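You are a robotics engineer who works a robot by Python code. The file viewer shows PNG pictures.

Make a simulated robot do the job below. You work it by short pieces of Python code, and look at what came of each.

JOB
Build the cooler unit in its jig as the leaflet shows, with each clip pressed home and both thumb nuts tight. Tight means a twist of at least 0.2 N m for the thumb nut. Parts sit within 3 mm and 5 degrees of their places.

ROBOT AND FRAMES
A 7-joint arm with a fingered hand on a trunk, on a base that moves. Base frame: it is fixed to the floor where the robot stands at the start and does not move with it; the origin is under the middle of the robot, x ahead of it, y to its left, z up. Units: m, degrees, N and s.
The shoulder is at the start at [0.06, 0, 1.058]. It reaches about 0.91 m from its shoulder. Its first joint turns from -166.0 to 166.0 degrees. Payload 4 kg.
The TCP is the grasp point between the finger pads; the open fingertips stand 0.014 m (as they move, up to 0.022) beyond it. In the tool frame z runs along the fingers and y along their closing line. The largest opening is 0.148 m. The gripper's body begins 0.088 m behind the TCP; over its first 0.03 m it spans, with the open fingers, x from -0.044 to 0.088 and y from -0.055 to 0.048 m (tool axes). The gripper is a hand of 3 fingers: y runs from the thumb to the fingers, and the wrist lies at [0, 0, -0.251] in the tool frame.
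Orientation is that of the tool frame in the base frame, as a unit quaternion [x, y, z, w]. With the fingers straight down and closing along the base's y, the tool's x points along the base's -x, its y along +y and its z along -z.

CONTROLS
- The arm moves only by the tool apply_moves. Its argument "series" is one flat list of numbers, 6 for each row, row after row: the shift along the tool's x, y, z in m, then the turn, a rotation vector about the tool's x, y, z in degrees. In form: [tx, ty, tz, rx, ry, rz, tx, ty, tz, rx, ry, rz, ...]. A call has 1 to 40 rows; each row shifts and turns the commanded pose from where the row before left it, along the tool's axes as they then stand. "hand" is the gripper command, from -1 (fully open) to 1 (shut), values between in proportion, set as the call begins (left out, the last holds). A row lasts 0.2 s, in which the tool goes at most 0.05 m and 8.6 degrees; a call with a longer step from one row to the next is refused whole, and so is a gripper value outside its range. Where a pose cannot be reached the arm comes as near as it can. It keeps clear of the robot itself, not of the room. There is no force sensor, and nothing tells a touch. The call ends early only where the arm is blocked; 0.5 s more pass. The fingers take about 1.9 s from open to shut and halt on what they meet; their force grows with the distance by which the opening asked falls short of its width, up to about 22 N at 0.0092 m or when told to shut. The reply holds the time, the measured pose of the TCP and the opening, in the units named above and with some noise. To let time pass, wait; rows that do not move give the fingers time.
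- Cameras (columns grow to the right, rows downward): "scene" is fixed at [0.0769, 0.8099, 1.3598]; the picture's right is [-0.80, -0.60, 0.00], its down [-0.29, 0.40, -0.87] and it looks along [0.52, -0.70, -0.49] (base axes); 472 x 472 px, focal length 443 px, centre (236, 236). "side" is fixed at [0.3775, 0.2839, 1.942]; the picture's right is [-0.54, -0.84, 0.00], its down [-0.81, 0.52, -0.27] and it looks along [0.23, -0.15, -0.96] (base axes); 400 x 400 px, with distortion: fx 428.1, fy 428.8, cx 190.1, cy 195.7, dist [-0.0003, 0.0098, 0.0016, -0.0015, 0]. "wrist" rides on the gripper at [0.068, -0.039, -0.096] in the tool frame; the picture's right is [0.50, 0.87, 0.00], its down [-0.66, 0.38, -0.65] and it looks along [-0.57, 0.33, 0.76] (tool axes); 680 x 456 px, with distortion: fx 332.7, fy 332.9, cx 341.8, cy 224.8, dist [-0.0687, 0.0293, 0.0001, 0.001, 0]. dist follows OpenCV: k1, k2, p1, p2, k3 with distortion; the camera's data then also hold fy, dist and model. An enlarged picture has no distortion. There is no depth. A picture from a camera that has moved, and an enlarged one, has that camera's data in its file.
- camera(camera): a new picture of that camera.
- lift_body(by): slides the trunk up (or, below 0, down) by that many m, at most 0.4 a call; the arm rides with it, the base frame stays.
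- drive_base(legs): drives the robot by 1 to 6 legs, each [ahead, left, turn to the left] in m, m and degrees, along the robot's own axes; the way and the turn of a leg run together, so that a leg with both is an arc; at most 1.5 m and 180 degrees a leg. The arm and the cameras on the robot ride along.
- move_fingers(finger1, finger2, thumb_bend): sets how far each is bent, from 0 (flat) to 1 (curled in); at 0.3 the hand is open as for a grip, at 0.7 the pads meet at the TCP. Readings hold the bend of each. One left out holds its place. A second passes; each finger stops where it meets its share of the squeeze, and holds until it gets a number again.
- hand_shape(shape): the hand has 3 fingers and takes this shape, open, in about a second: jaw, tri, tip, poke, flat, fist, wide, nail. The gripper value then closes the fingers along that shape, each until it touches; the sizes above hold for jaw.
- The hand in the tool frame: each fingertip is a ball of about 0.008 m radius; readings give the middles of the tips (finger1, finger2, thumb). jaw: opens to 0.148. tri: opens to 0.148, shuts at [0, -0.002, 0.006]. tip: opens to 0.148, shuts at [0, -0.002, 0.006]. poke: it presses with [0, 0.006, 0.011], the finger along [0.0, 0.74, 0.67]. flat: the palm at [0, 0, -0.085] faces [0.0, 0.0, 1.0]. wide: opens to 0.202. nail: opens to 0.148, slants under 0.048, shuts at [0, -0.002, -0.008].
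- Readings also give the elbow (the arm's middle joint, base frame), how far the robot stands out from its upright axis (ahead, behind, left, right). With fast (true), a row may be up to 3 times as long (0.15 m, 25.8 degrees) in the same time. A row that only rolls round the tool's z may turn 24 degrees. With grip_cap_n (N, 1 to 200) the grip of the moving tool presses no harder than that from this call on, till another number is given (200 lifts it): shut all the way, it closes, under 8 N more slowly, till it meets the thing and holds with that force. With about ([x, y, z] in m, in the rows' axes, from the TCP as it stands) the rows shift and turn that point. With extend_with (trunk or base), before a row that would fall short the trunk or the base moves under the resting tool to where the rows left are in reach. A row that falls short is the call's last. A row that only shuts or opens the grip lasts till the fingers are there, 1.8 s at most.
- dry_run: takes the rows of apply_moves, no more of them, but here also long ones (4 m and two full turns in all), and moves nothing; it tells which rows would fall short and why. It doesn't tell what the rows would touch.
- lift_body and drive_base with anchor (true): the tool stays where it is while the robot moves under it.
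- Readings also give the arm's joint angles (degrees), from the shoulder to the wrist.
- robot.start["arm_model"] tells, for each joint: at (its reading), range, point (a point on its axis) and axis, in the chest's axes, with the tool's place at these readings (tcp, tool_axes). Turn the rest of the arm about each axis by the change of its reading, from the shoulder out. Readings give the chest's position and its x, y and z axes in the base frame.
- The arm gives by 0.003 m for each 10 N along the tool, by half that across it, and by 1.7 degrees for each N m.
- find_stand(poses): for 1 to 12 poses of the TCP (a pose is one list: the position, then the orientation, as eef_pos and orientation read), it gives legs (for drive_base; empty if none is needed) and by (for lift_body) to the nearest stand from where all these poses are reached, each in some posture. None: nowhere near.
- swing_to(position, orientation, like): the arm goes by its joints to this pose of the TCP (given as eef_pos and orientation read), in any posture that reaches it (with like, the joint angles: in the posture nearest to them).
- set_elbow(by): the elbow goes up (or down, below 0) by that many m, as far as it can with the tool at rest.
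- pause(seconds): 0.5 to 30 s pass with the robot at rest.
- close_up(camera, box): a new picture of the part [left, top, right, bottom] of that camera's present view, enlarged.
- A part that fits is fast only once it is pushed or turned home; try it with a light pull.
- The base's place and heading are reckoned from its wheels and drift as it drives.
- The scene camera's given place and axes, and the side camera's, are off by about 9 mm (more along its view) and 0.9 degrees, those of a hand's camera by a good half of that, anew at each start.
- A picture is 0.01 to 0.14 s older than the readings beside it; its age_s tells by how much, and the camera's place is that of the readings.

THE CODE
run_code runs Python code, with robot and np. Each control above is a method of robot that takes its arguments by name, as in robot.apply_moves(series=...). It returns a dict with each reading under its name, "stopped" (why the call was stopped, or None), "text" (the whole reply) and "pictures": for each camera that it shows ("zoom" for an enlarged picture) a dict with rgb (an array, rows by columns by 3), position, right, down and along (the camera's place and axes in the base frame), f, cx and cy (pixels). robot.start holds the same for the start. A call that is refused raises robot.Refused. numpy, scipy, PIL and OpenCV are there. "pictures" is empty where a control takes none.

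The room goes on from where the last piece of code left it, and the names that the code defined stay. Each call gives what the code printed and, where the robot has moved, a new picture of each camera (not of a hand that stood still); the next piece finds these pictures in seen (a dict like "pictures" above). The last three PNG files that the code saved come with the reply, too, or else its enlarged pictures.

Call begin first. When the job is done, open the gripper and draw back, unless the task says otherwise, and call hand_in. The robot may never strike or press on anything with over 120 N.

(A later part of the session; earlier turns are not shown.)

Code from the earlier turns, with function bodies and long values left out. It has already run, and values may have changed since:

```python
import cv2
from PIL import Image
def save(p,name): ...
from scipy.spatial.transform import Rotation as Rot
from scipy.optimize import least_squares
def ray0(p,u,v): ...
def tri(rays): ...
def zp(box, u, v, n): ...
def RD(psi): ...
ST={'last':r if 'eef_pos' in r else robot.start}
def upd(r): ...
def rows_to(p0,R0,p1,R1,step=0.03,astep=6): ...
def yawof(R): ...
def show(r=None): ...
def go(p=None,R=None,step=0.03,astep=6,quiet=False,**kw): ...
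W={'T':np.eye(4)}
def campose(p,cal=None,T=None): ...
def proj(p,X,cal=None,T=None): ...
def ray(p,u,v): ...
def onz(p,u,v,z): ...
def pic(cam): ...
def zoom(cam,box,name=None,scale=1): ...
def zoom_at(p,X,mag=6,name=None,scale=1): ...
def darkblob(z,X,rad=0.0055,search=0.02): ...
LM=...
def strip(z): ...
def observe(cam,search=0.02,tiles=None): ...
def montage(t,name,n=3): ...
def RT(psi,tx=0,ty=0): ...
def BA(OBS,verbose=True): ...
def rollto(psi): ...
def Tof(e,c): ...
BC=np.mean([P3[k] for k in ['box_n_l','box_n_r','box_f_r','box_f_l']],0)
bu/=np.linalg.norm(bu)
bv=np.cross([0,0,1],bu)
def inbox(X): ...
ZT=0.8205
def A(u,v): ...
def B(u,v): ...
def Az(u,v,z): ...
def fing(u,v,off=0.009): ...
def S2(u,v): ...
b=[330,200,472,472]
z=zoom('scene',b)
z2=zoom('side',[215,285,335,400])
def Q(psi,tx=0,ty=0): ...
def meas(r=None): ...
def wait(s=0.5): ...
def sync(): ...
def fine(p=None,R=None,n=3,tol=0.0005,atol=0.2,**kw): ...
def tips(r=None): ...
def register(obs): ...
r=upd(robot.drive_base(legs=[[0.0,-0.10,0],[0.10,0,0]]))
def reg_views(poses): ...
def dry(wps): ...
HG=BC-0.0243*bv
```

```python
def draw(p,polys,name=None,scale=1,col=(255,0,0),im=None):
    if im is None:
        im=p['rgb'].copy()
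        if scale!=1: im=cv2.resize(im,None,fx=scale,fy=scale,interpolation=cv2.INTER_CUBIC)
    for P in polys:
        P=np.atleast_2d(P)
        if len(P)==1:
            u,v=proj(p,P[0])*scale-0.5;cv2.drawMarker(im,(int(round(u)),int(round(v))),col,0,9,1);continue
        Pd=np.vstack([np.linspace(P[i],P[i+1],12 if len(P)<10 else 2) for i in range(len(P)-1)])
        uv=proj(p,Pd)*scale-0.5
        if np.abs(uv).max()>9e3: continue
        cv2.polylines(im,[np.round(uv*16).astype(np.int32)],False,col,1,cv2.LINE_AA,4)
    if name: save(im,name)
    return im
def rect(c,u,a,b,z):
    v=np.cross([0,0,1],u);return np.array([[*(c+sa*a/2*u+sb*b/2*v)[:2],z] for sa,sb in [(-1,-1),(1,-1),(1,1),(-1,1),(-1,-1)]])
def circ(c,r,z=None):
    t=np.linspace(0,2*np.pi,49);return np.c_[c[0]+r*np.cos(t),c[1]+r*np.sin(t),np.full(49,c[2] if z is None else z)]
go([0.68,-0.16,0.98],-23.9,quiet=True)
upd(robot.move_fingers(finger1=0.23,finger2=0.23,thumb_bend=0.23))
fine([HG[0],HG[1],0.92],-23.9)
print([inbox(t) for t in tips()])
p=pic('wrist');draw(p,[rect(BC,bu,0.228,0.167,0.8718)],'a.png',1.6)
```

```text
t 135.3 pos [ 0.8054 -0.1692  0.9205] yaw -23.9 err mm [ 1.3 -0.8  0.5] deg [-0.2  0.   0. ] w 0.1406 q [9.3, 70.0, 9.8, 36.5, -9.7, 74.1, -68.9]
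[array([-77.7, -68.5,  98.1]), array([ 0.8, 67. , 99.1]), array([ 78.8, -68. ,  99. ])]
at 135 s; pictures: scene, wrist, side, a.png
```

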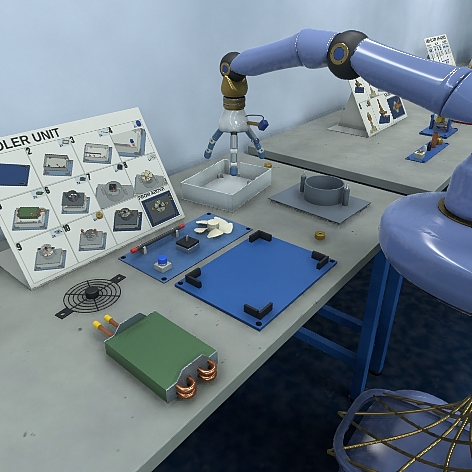

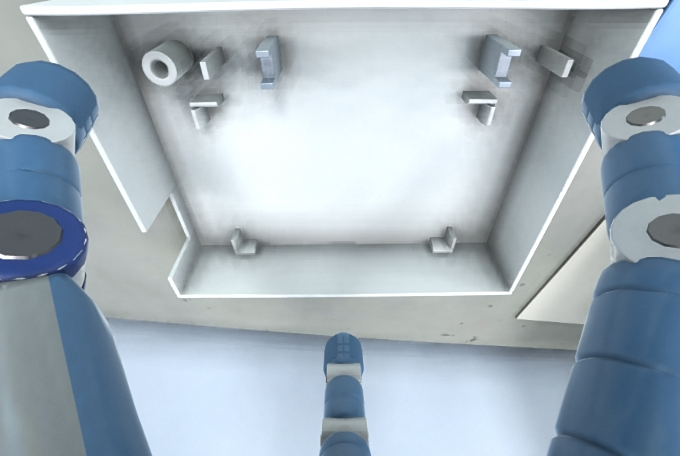

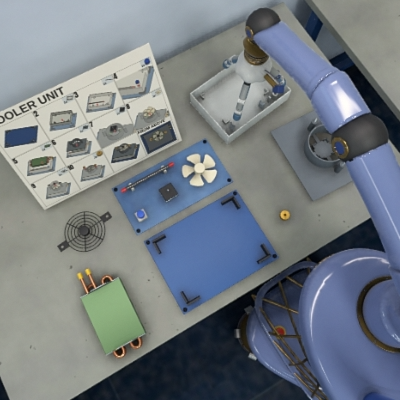

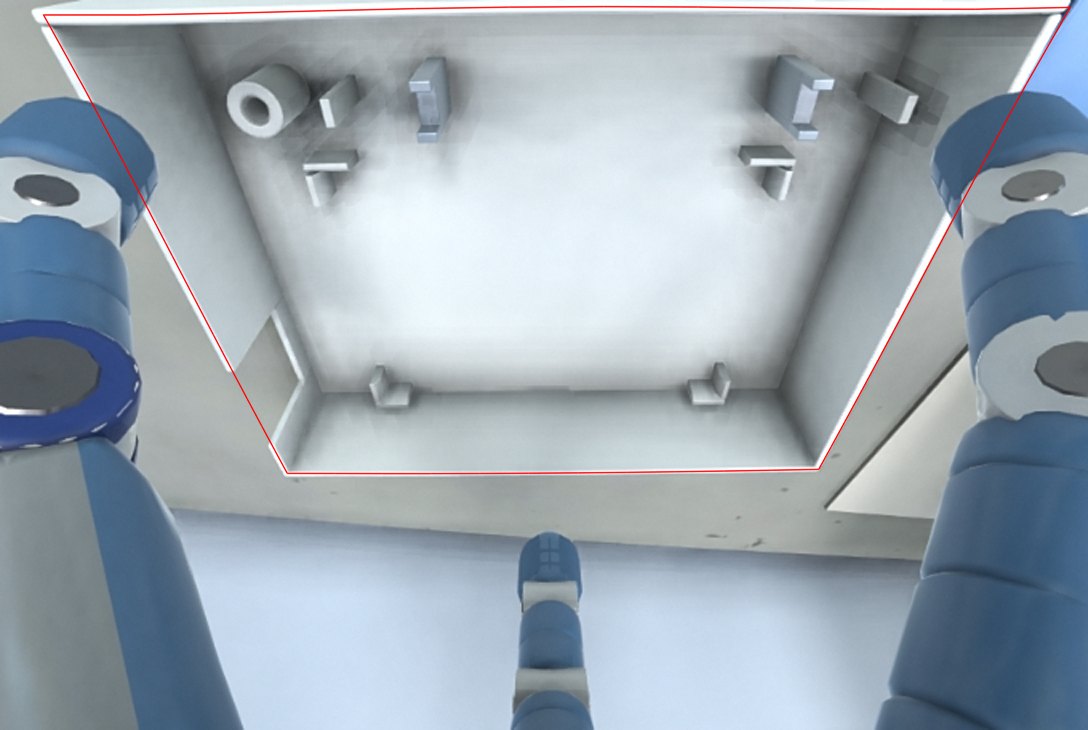

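```python
G=HG-0.003*bu
upd(robot.move_fingers(finger1=0.215,finger2=0.215,thumb_bend=0.215))
fine([G[0],G[1],0.885],n=2)
print([inbox(t) for t in tips()])
go([G[0],G[1],0.8625],step=0.006);wait();show()
print([inbox(t) for t in tips()])
for b in (0.17,0.14):
    r=upd(robot.move_fingers(finger1=b,finger2=b,thumb_bend=b));wait();show();print(b,ST['last']['bend'],ST['last']['fingertips'],[round(np.hypot(*t[:2])*1000,1) for t in ST['last']['fingertips']],[inbox(t) for t in tips()])
z=zoom('scene',[175,120,280,225]);draw(z,[rect(BC,bu,0.228,0.167,0.8718)],'a.png',2)
```

```text
t 139.6 pos [ 0.8027 -0.1667  0.8845] yaw -23.9 err mm [-1.  -1.2 -0.5] deg [ 0.2 -0.4  0. ] w 0.1457 q [9.5, 70.9, 9.7, 41.0, -9.7, 68.3, -68.5]
[array([-83.2, -72.1,  63.8]), array([-2.3, 66.3, 64.4]), array([ 78.1, -71.2,  62.5])]
t 140.9 pos [ 0.8032 -0.1654  0.8625] yaw -23.9 err mm [-0.5  0.1  0. ] deg [ 0.2 -0.4  0. ] w 0.1457 q [9.5, 73.3, 9.6, 40.1, -9.8, 66.8, -68.6]
t 141.4 pos [ 0.8033 -0.1653  0.8626] yaw -23.9 err mm [-0.4  0.2  0.1] deg [ 0.2 -0.4  0. ] w 0.1457 q [9.5, 73.3, 9.6, 40.2, -9.8, 66.7, -68.6]
[array([-84.5, -71.4,  41.9]), array([-3.6, 67. , 42.5]), array([ 76.8, -70.4,  40.6])]
t 142.7 pos [ 0.8033 -0.1653  0.8627] yaw -23.9 err mm [-0.4  0.2  0.2] deg [ 0.2 -0.4  0. ] w 0.1526 q [9.5, 73.3, 9.6, 40.1, -9.8, 66.7, -68.6]
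0.17 [0.18, 0.17, 0.09] [[0.0833, 0.0481, -0.0011], [-0.084, 0.0495, -0.0028], [-0.0007, -0.0969, -0.0026]] [np.float64(96.2), np.float64(97.5), np.float64(96.9)] [array([-86.5, -72.8,  43.7]), array([-4.1, 72.8, 46.2]), array([ 81.1, -72.5,  44.8])]
t 144.1 pos [ 0.8033 -0.1653  0.8627] yaw -23.9 err mm [-0.4  0.2  0.2] deg [ 0.2 -0.4  0. ] w 0.1583 q [9.5, 73.3, 9.6, 40.1, -9.8, 66.7, -68.6]
0.14 [0.14, 0.14, 0.05] [[0.0864, 0.0498, -0.0041], [-0.0877, 0.0502, -0.0038], [-0.0005, -0.1002, -0.0041]] [np.float64(99.7), np.float64(101.1), np.float64(100.2)] [array([-89.5, -74.6,  46.7]), array([-2.8, 76.4, 47.2]), array([ 83.9, -74.3,  46.3])]
at 144 s; pictures: scene, wrist, side, a.png
```

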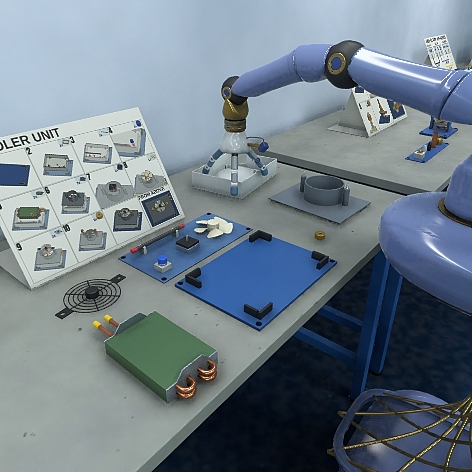

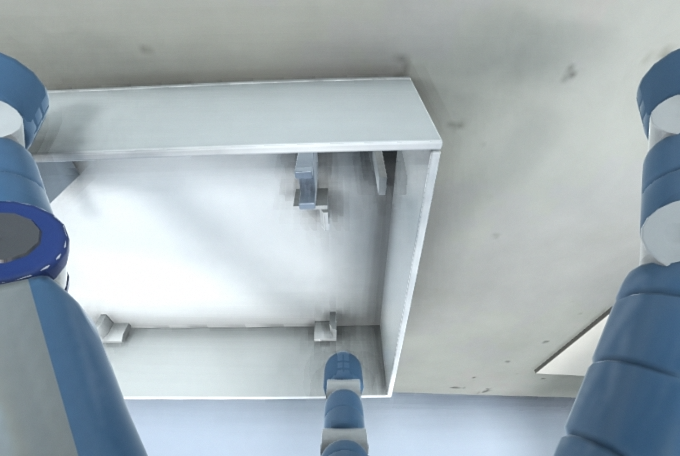

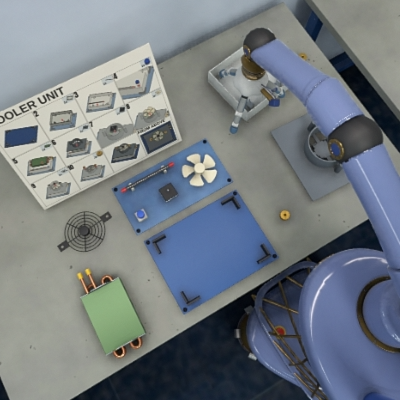

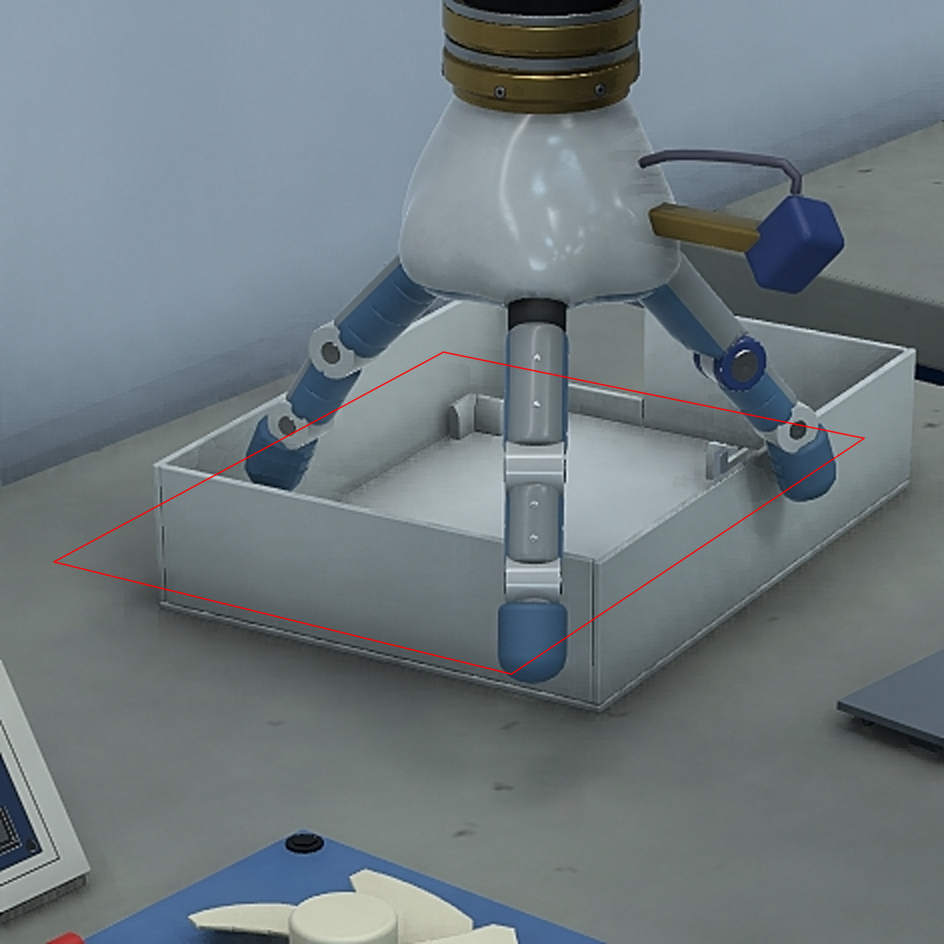

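```python
zs=zoom('side',[195,25,325,155],'a.png',2.3);zc=zoom('scene',[180,135,290,245],'b.png',2)
print([inbox(onz(z,u/2,v/2,0.8718)) for u,v in [(597,561),(914,350),(155,466)]])
print([inbox(onz(z,u/2,v/2,0.8208)) for u,v in [(599,711),(911,485),(161,606)]])
import os;print(sorted(os.listdir('.'),key=os.path.getmtime)[-12:])
```

```text
[array([-25.9, -61.1,  51.8]), array([202.4, -58.5,  51.8]), array([-30.2, 105.2,  51.8])]
[array([-25.8, -62.3,   0.8]), array([203.2, -59.5,   0.8]), array([-28.1, 107.1,   0.8])]
['now.json', 'printed.txt', 'c.png', '.new', '.shown', '.mark', 'a.png', 'pics', '.link', 'b.png']
at 144 s; pictures: a.png, b.png
```

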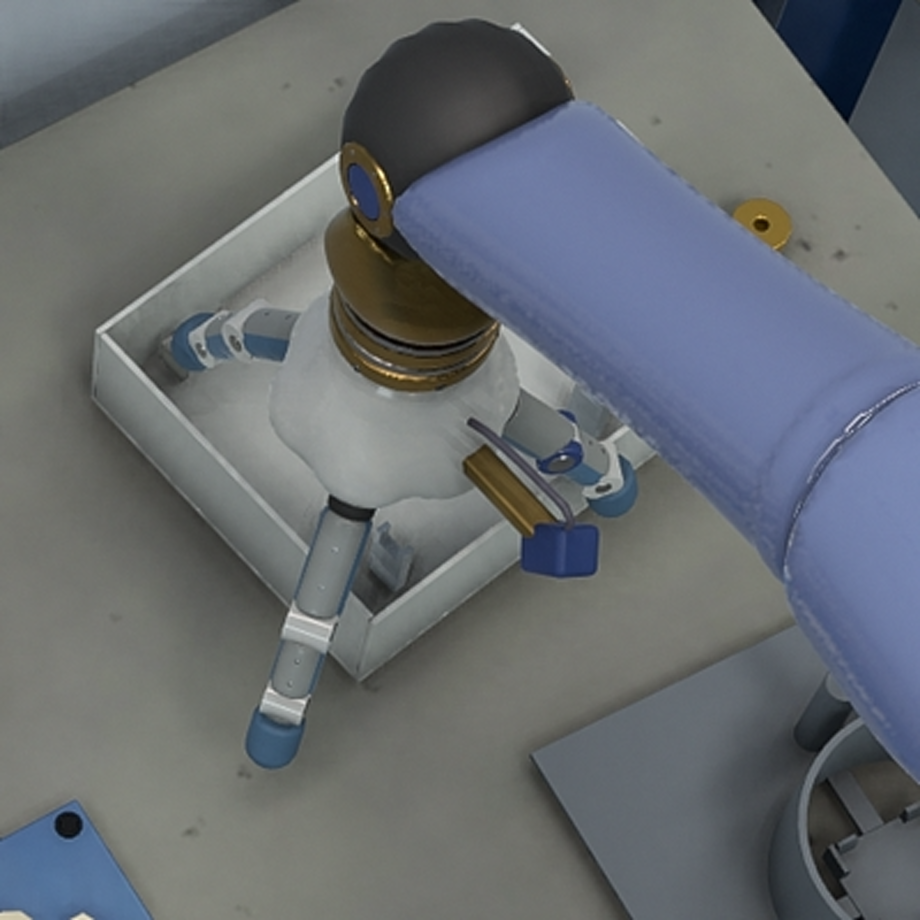

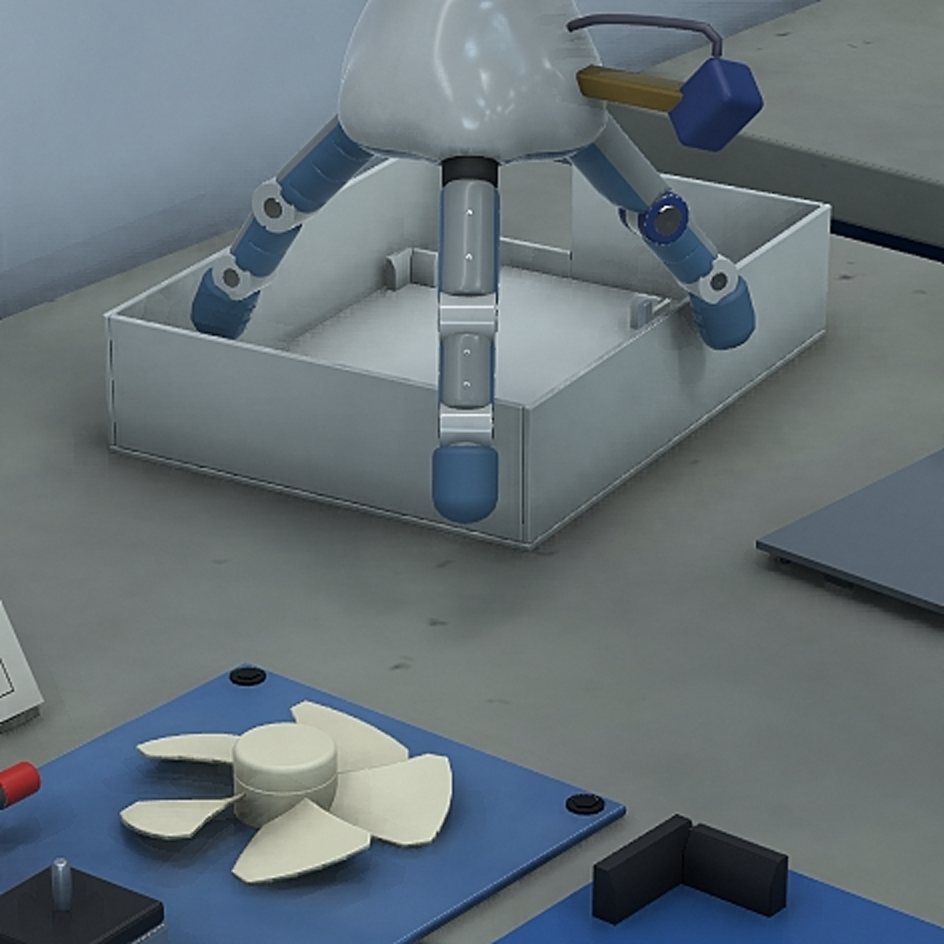

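```python
fs=sorted(os.listdir('pics'),key=lambda f:os.path.getmtime('pics/'+f))[-22:];print(fs)
print(ST['last']['pictures'].keys(), ST['last']['text'])
```

```text
['005_zoom.json', '287_wrist.json', '264_zoom.json', '015_zoom.png', '341_zoom.png', '095_wrist.json', '320_zoom.json', '240_zoom.json', '231_zoom.png', '317_scene.png', '001_scene.json', '305_zoom.png', '134_wrist.json', '275_zoom.json', '357_side.png', '000_side.png', '244_wrist.png', '368_wrist.json', '294_zoom.png', '149_zoom.png', '346_zoom.json', '297_side.png']
dict_keys([]) t: 144.1
eef_pos: [0.8018, -0.1634, 0.8622]
orientation: [0.208, 0.978, 0.002, 0.003]
grip_width: 0.1583
shape: fingers
bend: [0.14, 0.14, 0.05]
fingertips: [[0.0864, 0.0498, -0.0041], [-0.0877, 0.0502, -0.0038], [-0.0005, -0.1002, -0.0041]]
joint angles: [9.5, 73.3, 9.6, 40.1, -9.8, 66.7, -68.6]
elbow: [0.4869, -0.1464, 1.2047]
trunk travel left (down, up): [-0.578, 0.012]
robot x, y, heading: [0.0977, -0.0985, 0.4]
stands out: [0.813, 0.348, 0.328, 0.294]
chest position: [0.1, -0.0984, 1.1427]
chest axes: [[1.0, 0.0051, -0.0002], [-0.0051, 1.0, 0.0], [0.0002, 0.0, 1.0]]
at 144 s; pictures: none, as the robot has not moved
```

```python
fs=sorted(f for f in os.listdir('pics') if f.endswith('.png'))[-45:];print(fs)
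ws=[f for f in fs if 'wrist' in f][-12:];print(ws)
montage([cv2.resize(np.array(Image.open('pics/'+f).convert('RGB')),(408,274)) for f in ws],'a.png',3)
```

```text
['319_zoom.png', '320_zoom.png', '321_zoom.png', '322_zoom.png', '323_zoom.png', '325_scene.png', '325_side.png', '325_wrist.png', '328_scene.png', '328_side.png', '328_wrist.png', '331_wrist.png', '332_zoom.png', '333_zoom.png', '334_zoom.png', '335_zoom.png', '336_zoom.png', '337_zoom.png', '340_wrist.png', '341_zoom.png', '342_zoom.png', '343_zoom.png', '344_zoom.png', '345_zoom.png', '346_zoom.png', '347_zoom.png', '350_wrist.png', '351_zoom.png', '352_zoom.png', '353_zoom.png', '354_zoom.png', '356_wrist.png', '357_scene.png', '357_side.png', '357_wrist.png', '368_wrist.png', '369_scene.png', '369_side.png', '369_wrist.png', '383_zoom.png', '384_scene.png', '384_side.png', '384_wrist.png', '385_zoom.png', '386_zoom.png']
['325_wrist.png', '328_wrist.png', '331_wrist.png', '340_wrist.png', '350_wrist.png', '356_wrist.png', '357_wrist.png', '368_wrist.png', '369_wrist.png', '384_wrist.png']
at 144 s; pictures: a.png
```

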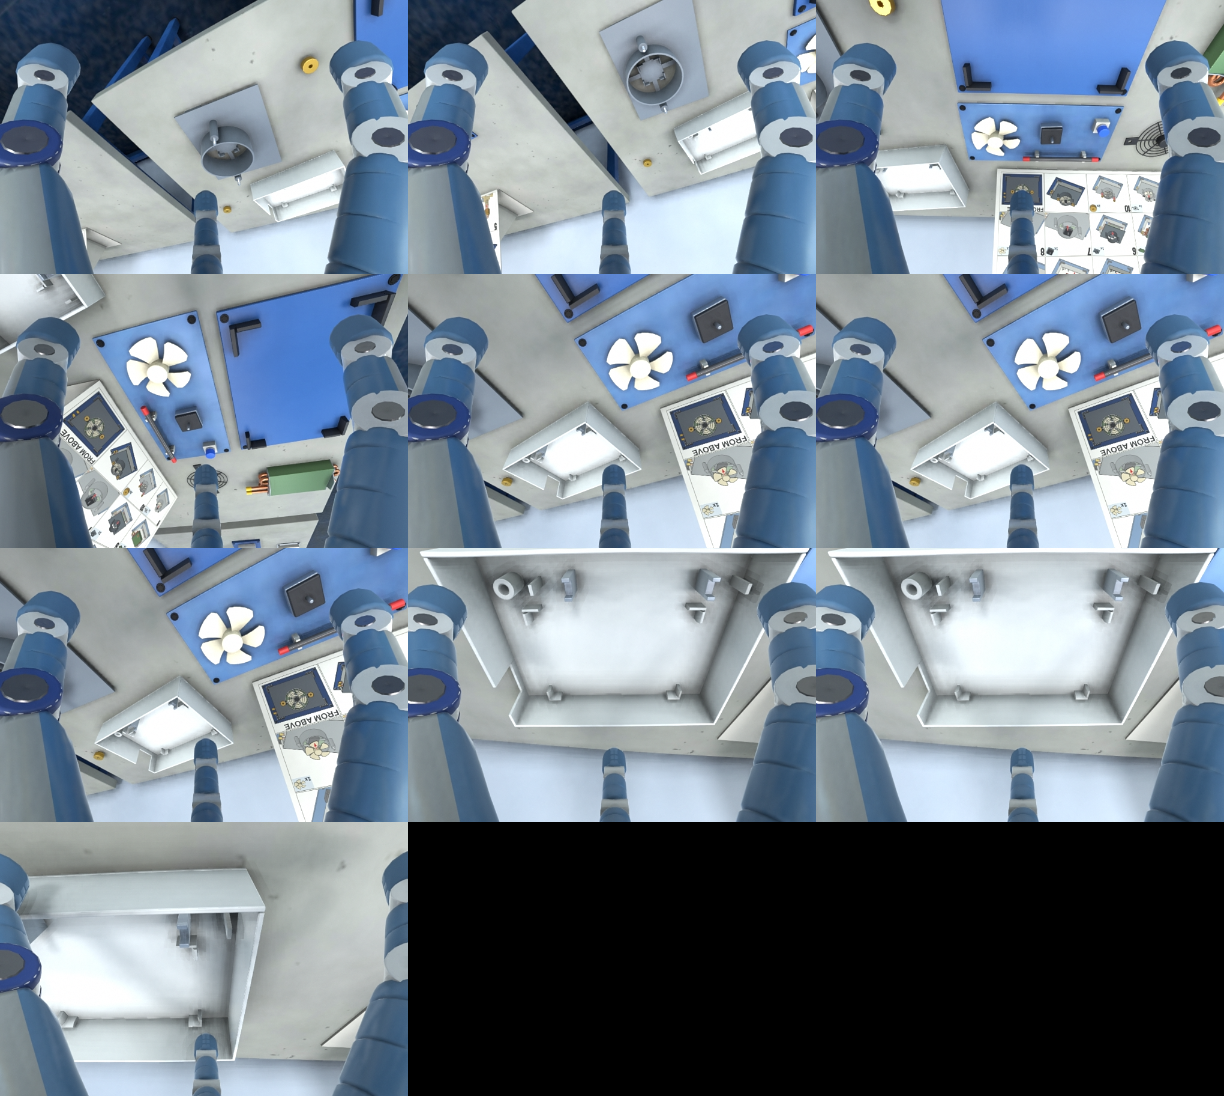

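```python
go(ST['p']+[0,0,0.07],step=0.015)
go([0.66,-0.10,0.99],step=0.03)
upd(robot.hand_shape(shape='jaw'))
zs=zoom('side',[195,25,315,145],'a.png',2.3);zc=zoom('scene',[185,135,285,235],'b.png',2)
```

```text
t 145.7 pos [ 0.8031 -0.1668  0.931 ] yaw -23.9 err mm [-0.6 -1.3 -1.5] deg [ 0.1 -0.5  0. ] w 0.1583 q [9.6, 67.3, 10.0, 39.7, -9.4, 73.2, -68.8]
t 147.5 pos [ 0.6572 -0.1045  0.9872] yaw -23.9 err mm [-2.8 -4.5 -2.8] deg [ 0.1 -0.5  0. ] w 0.1581 q [9.3, 33.8, 11.6, 93.9, -7.9, 52.7, -60.5]
at 148 s; pictures: scene, wrist, side, a.png, b.png
```

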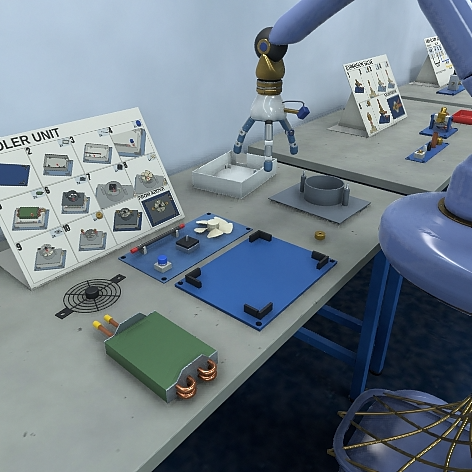

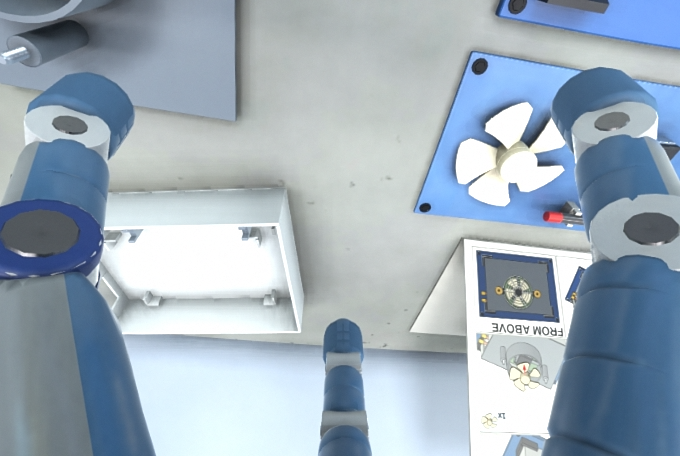

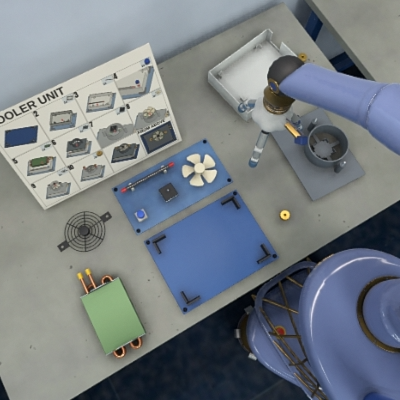

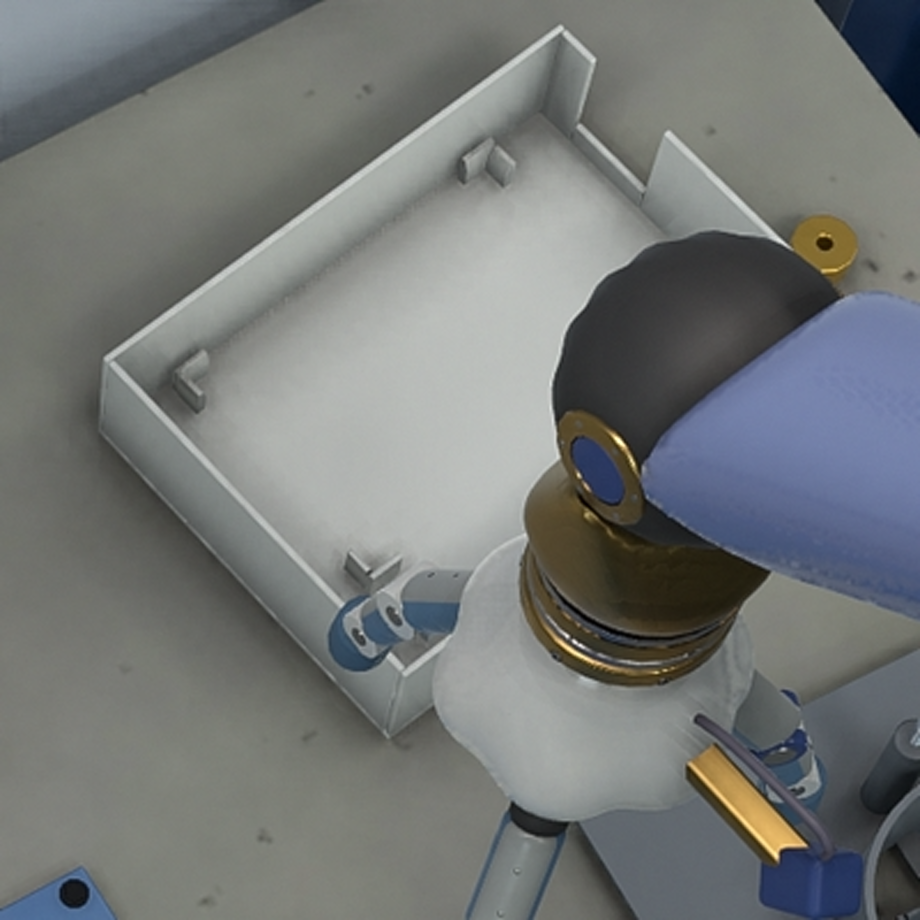

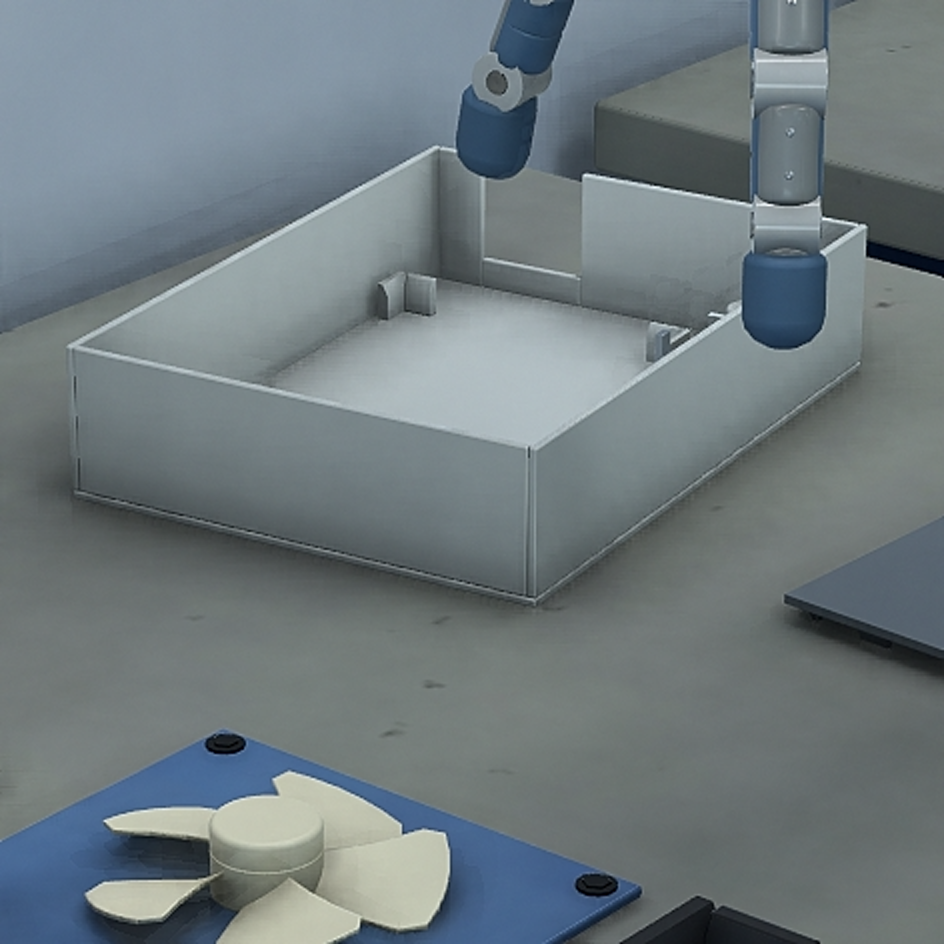

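```python
def fitrect(cs):
    # corners nl,nr,fr,fl
    cs=np.array(cs);c=cs.mean(0);u=cs[1]-cs[0]+cs[2]-cs[3];v=cs[3]-cs[0]+cs[2]-cs[1]
    print('size',np.linalg.norm(u)/2,np.linalg.norm(v)/2)
    uu=u*1.0+np.cross(v,[0,0,1]);uu[2]=0;uu/=np.linalg.norm(uu);vv=np.cross([0,0,1],uu)
    return c,uu,vv,float(np.degrees(np.arctan2(vv[1],vv[0])))
BC,bu,bv,BY=fitrect([onz(zc,u/2,v/2,0.8718) for u,v in [(534,451),(867,225),(437,146),(67,347)]]);print(BC,BY)
print(fitrect([onz(zs,u/2.3,v/2.3,0.8718) for u,v in [(403,678),(403+459,678-334),(562,25),(103,359)]]))
PW=BC-0.015*bu+(-0.082+0.003)*bv
go([PW[0]-0.04,PW[1],0.95],BY-90,hand=0.55,astep=8)
fine([PW[0],PW[1],0.895],n=2);print(ST['last']['fingertips'],[inbox(t) for t in tips()])
p=pic('wrist');draw(p,[rect(BC,bu,0.228,0.167,0.8718)],'a.png',1.3)
```

```text
size 0.23078233191120212 0.16870692170022364
[ 0.8609 -0.2493  0.8718] 7.068752773661668
size 0.2267044270549056 0.1718434245089925
(array([ 0.8591, -0.247 ,  0.8718]), array([ 0.1056, -0.9944,  0.    ]), array([ 0.9944,  0.1056, -0.    ]), 6.059407283576491)
t 150.6 pos [ 0.7362 -0.2453  0.9476] yaw -82.9 err mm [-4.4 -1.2 -2.4] deg [ 0.3 -0.1  0. ] w 0.036 q [13.1, 53.1, -2.7, 64.3, 2.8, 62.5, -22.5]
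t 154.3 pos [ 0.7817 -0.2435  0.8954] yaw -82.8 err mm [1.1 0.6 0.4] deg [-0.5 -0.   0.1] w 0.0331 q [12.0, 67.0, -2.8, 46.3, 2.4, 66.6, -20.8]
[[0.0213, 0.0117, 0.0063], [-0.0207, 0.0121, 0.0066], [0.0004, -0.0248, 0.0054]] [array([-36.8, -66.2,  69. ]), array([  5.2, -65.7,  69. ]), array([ -15.8, -102.6,   70.1])]
at 154 s; pictures: scene, wrist, side, a.png
```

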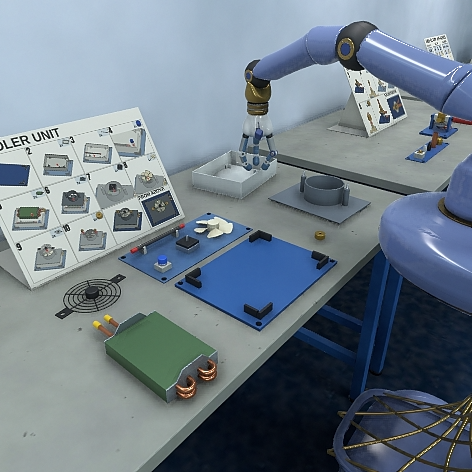

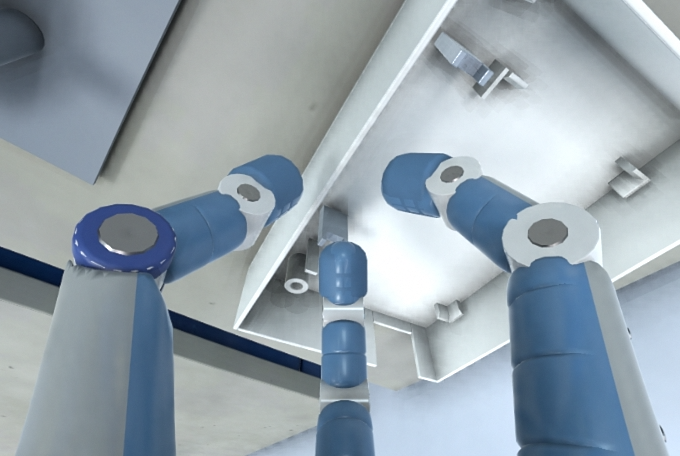

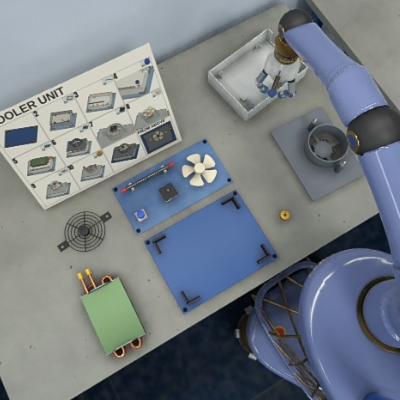

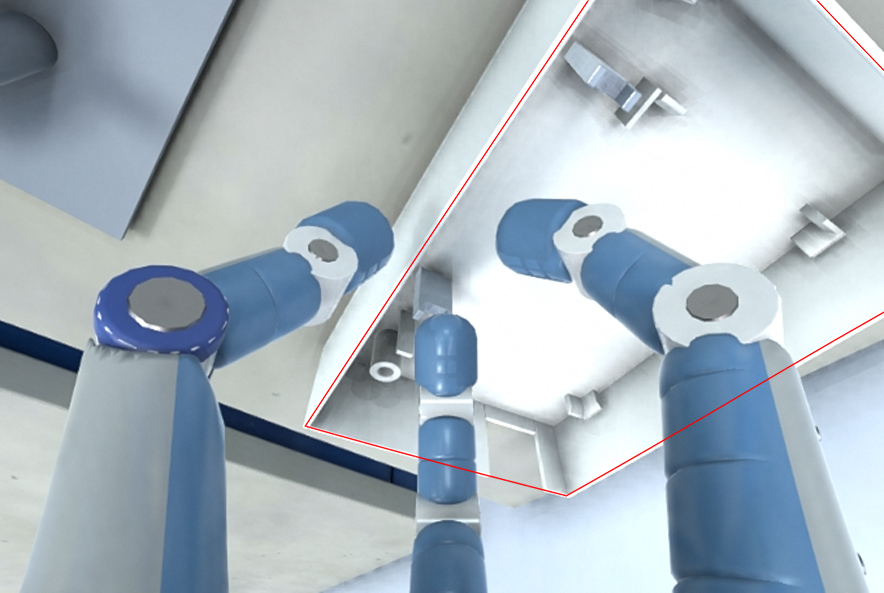

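```python
PW=BC-0.015*bu+(-0.0833+0.003)*bv
go([PW[0],PW[1],0.864],step=0.008);wait()
p=pic('wrist');a=draw(p,[rect(BC,bu,0.228,0.167,0.8718)])
def grip(h,n=3,**kw):
    r=upd(robot.apply_moves(series=[0.0]*6*n,hand=h,**kw));r=wait(0.8);print('w',r['grip_width'],'tips',(np.array(r['fingertips'])*1000).round(1).tolist());return r
grip(1,grip_cap_n=12);show()
p=pic('wrist');b=draw(p,[rect(BC,bu,0.228,0.167,0.8718)]);montage([a,b],'a.png',2)
```

```text
t 155.4 pos [ 0.7798 -0.2435  0.8641] yaw -82.8 err mm [0.5 0.8 0.1] deg [-0.4  0.1  0.1] w 0.0331 q [12.1, 70.0, -2.7, 45.9, 2.4, 64.0, -20.8]
w 0.0029 tips [[6.2, 4.0, 5.3], [-5.6, 4.8, 4.9], [0.1, -10.4, 6.4]]
t 158.8 pos [ 0.7798 -0.2437  0.864 ] yaw -82.8 err mm [0.5 0.6 0. ] deg [-0.5 -0.   0.1] w 0.0029 q [12.1, 70.0, -2.7, 46.0, 2.4, 64.0, -20.8]
at 159 s; pictures: scene, wrist, side, a.png
```

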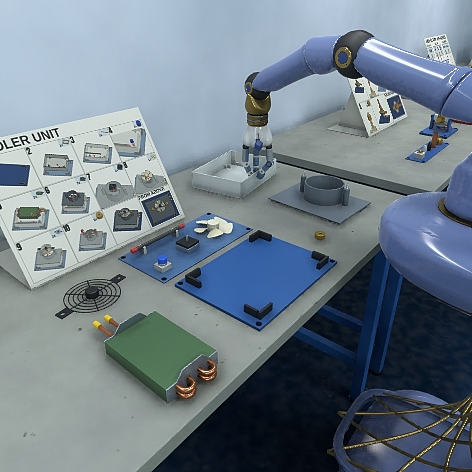

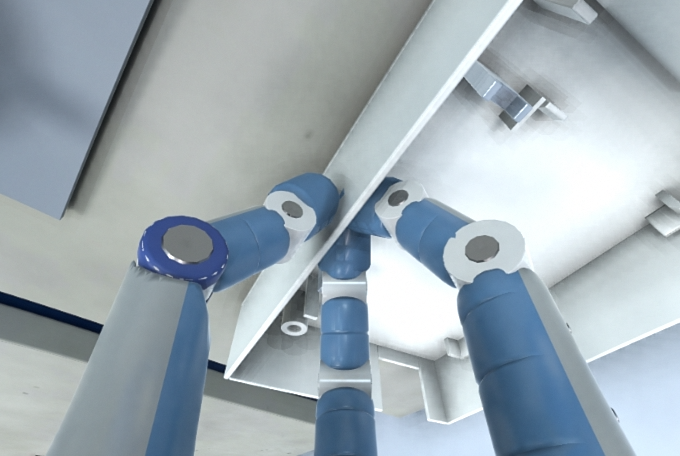

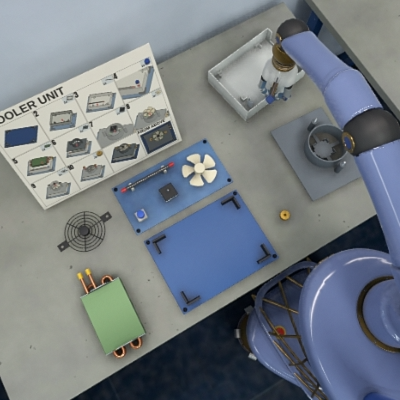

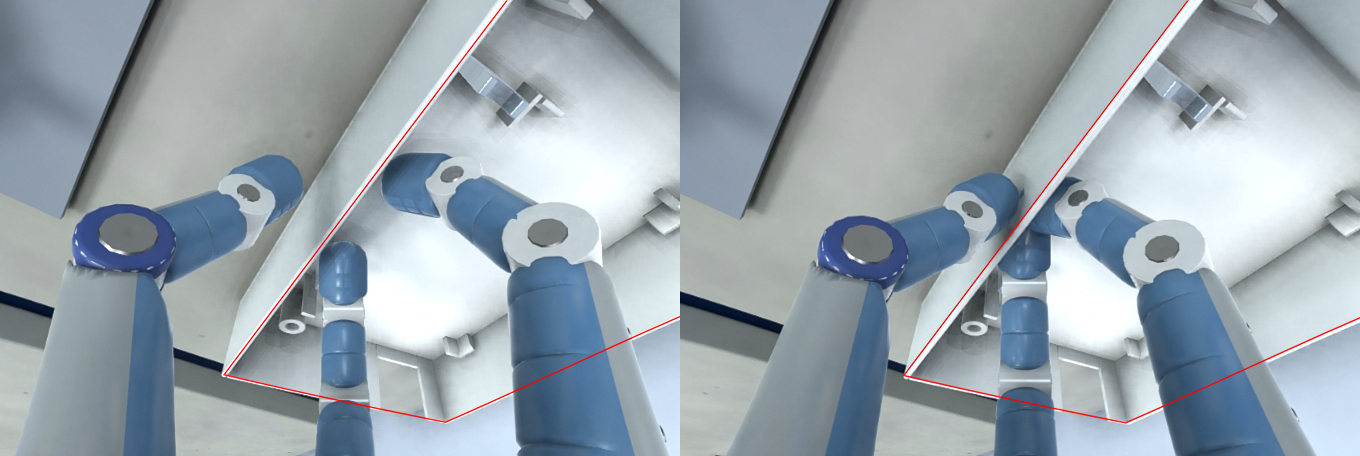

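```python
go(ST['p']+[-0.022,0.04,0.0005],step=0.004);wait()
zs=zoom('side',[180,30,310,160],'a.png',2)
```

```text
t 161.5 pos [ 0.7591 -0.2058  0.8641] yaw -83.0 err mm [ 1.8 -1.5 -0.4] deg [-0.5 -0.  -0.1] w 0.0029 q [8.7, 63.2, -2.8, 60.2, 2.4, 56.5, -17.8]
at 162 s; pictures: scene, wrist, side, a.png
```

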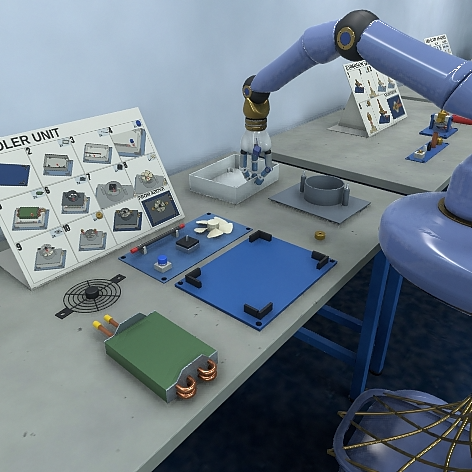

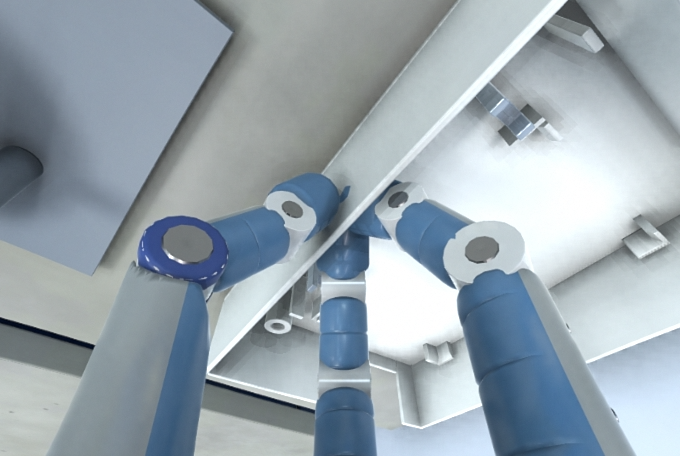

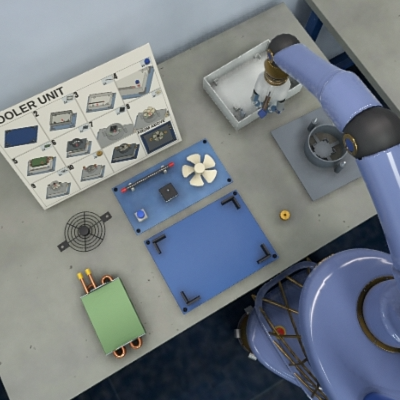

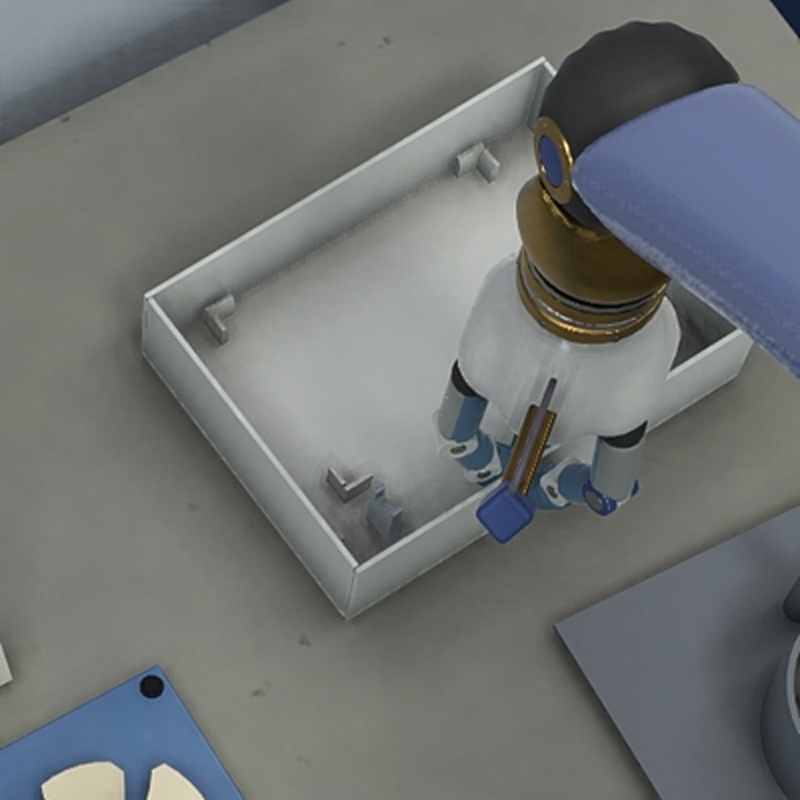

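```python
go(ST['p']+[-0.025,0.042,0.0],BY-88,step=0.004);wait()
grip(0.55);go(ST['p']+[0,0,0.05],step=0.015,quiet=True);go([0.62,-0.22,1.0],-30,hand=-1,astep=8);wait()
zs=zoom('side',[180,40,300,160],'a.png',2.3);zc=zoom('scene',[175,135,280,240],'b.png',2)
```

```text
t 165.0 pos [ 0.7339 -0.1618  0.8651] yaw -81.1 err mm [1.6 0.5 0.6] deg [-0.3  0.2 -0.2] w 0.0025 q [5.0, 57.7, -2.3, 71.8, 2.2, 50.6, -16.0]
w 0.0315 tips [[21.2, 11.6, 6.9], [-20.7, 12.6, 5.8], [0.3, -24.8, 6.0]]
t 171.1 pos [ 0.6177 -0.2181  1.    ] yaw -29.9 err mm [-2.3  1.9  0. ] deg [-0.1 -0.4  0.1] w 0.1476 q [22.3, 29.1, 10.0, 99.3, -6.3, 51.6, -69.3]
at 172 s; pictures: scene, wrist, side, a.png, b.png
```

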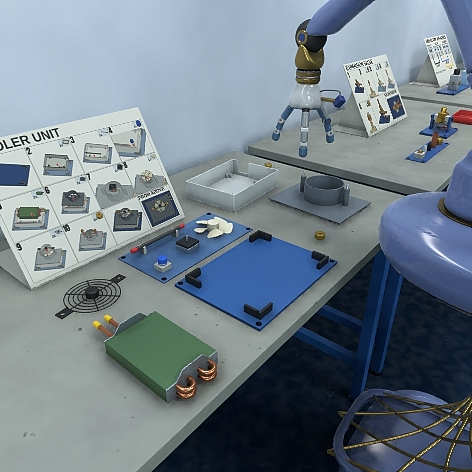

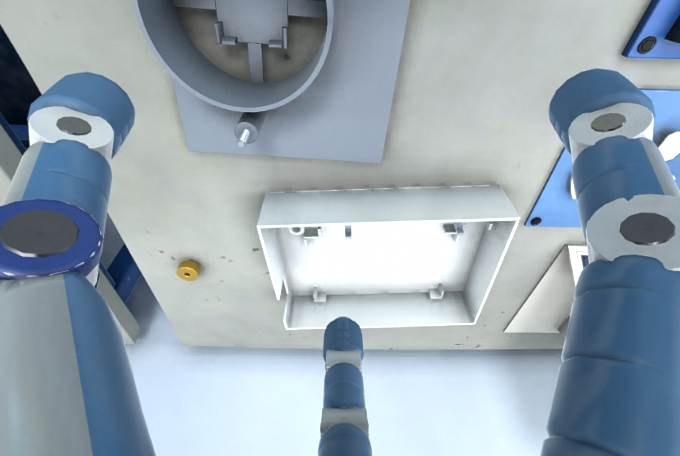

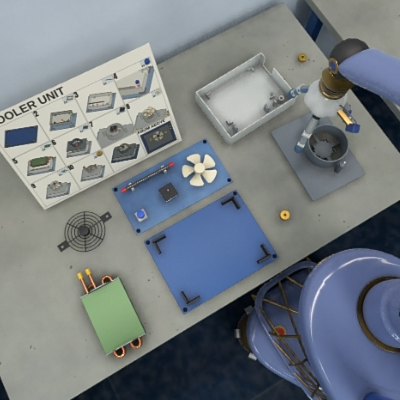

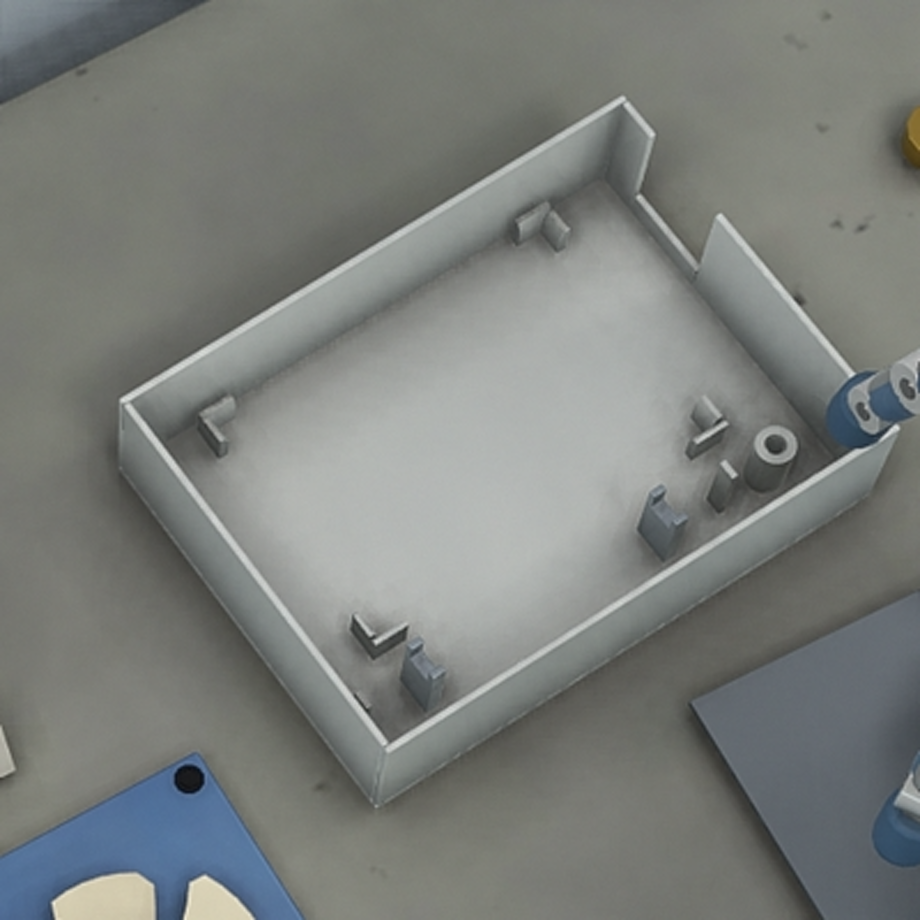

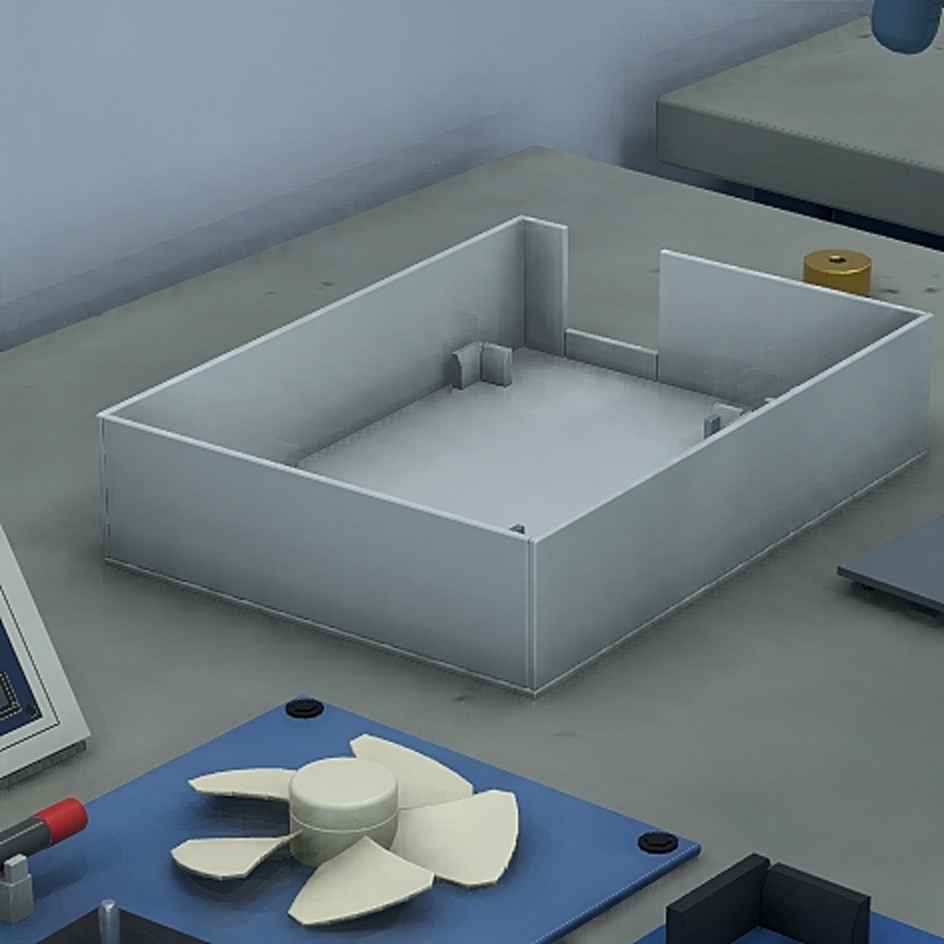

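```python
BC,bu,bv,BY=fitrect([onz(zc,u/2,v/2,0.8718) for u,v in [(533,543),(934,315),(523,215),(97,414)]]);print(BC,BY)
G=BC-0.0248*bv-0.004*bu
go([G[0],G[1],0.93],BY-30,quiet=True)
upd(robot.move_fingers(finger1=0.19,finger2=0.19,thumb_bend=0.19))
fine([G[0],G[1],0.886],n=2);print([inbox(t) for t in tips()])
p=pic('wrist');draw(p,[rect(BC,bu,0.228,0.167,0.8718)],'a.png',1.5)
z=zoom('scene',[175,125,285,235]);draw(z,[rect(BC,bu,0.228,0.167,0.8718)]+[t for t in tips()],'b.png',2)
```

```text
size 0.22991321669314635 0.16947146155316678
[ 0.8143 -0.1763  0.8718] 1.419853561128022
t 177.9 pos [ 0.7905 -0.172   0.8862] yaw -28.6 err mm [1.  0.9 0.2] deg [ 0.1  0.1 -0. ] w 0.1488 q [10.4, 67.9, 9.2, 46.6, -9.2, 66.1, -64.2]
[array([-87.1, -71.4,  66.7]), array([-3.9, 70. , 65.8]), array([ 77.5, -71. ,  67. ])]
at 178 s; pictures: scene, wrist, side, a.png, b.png
```

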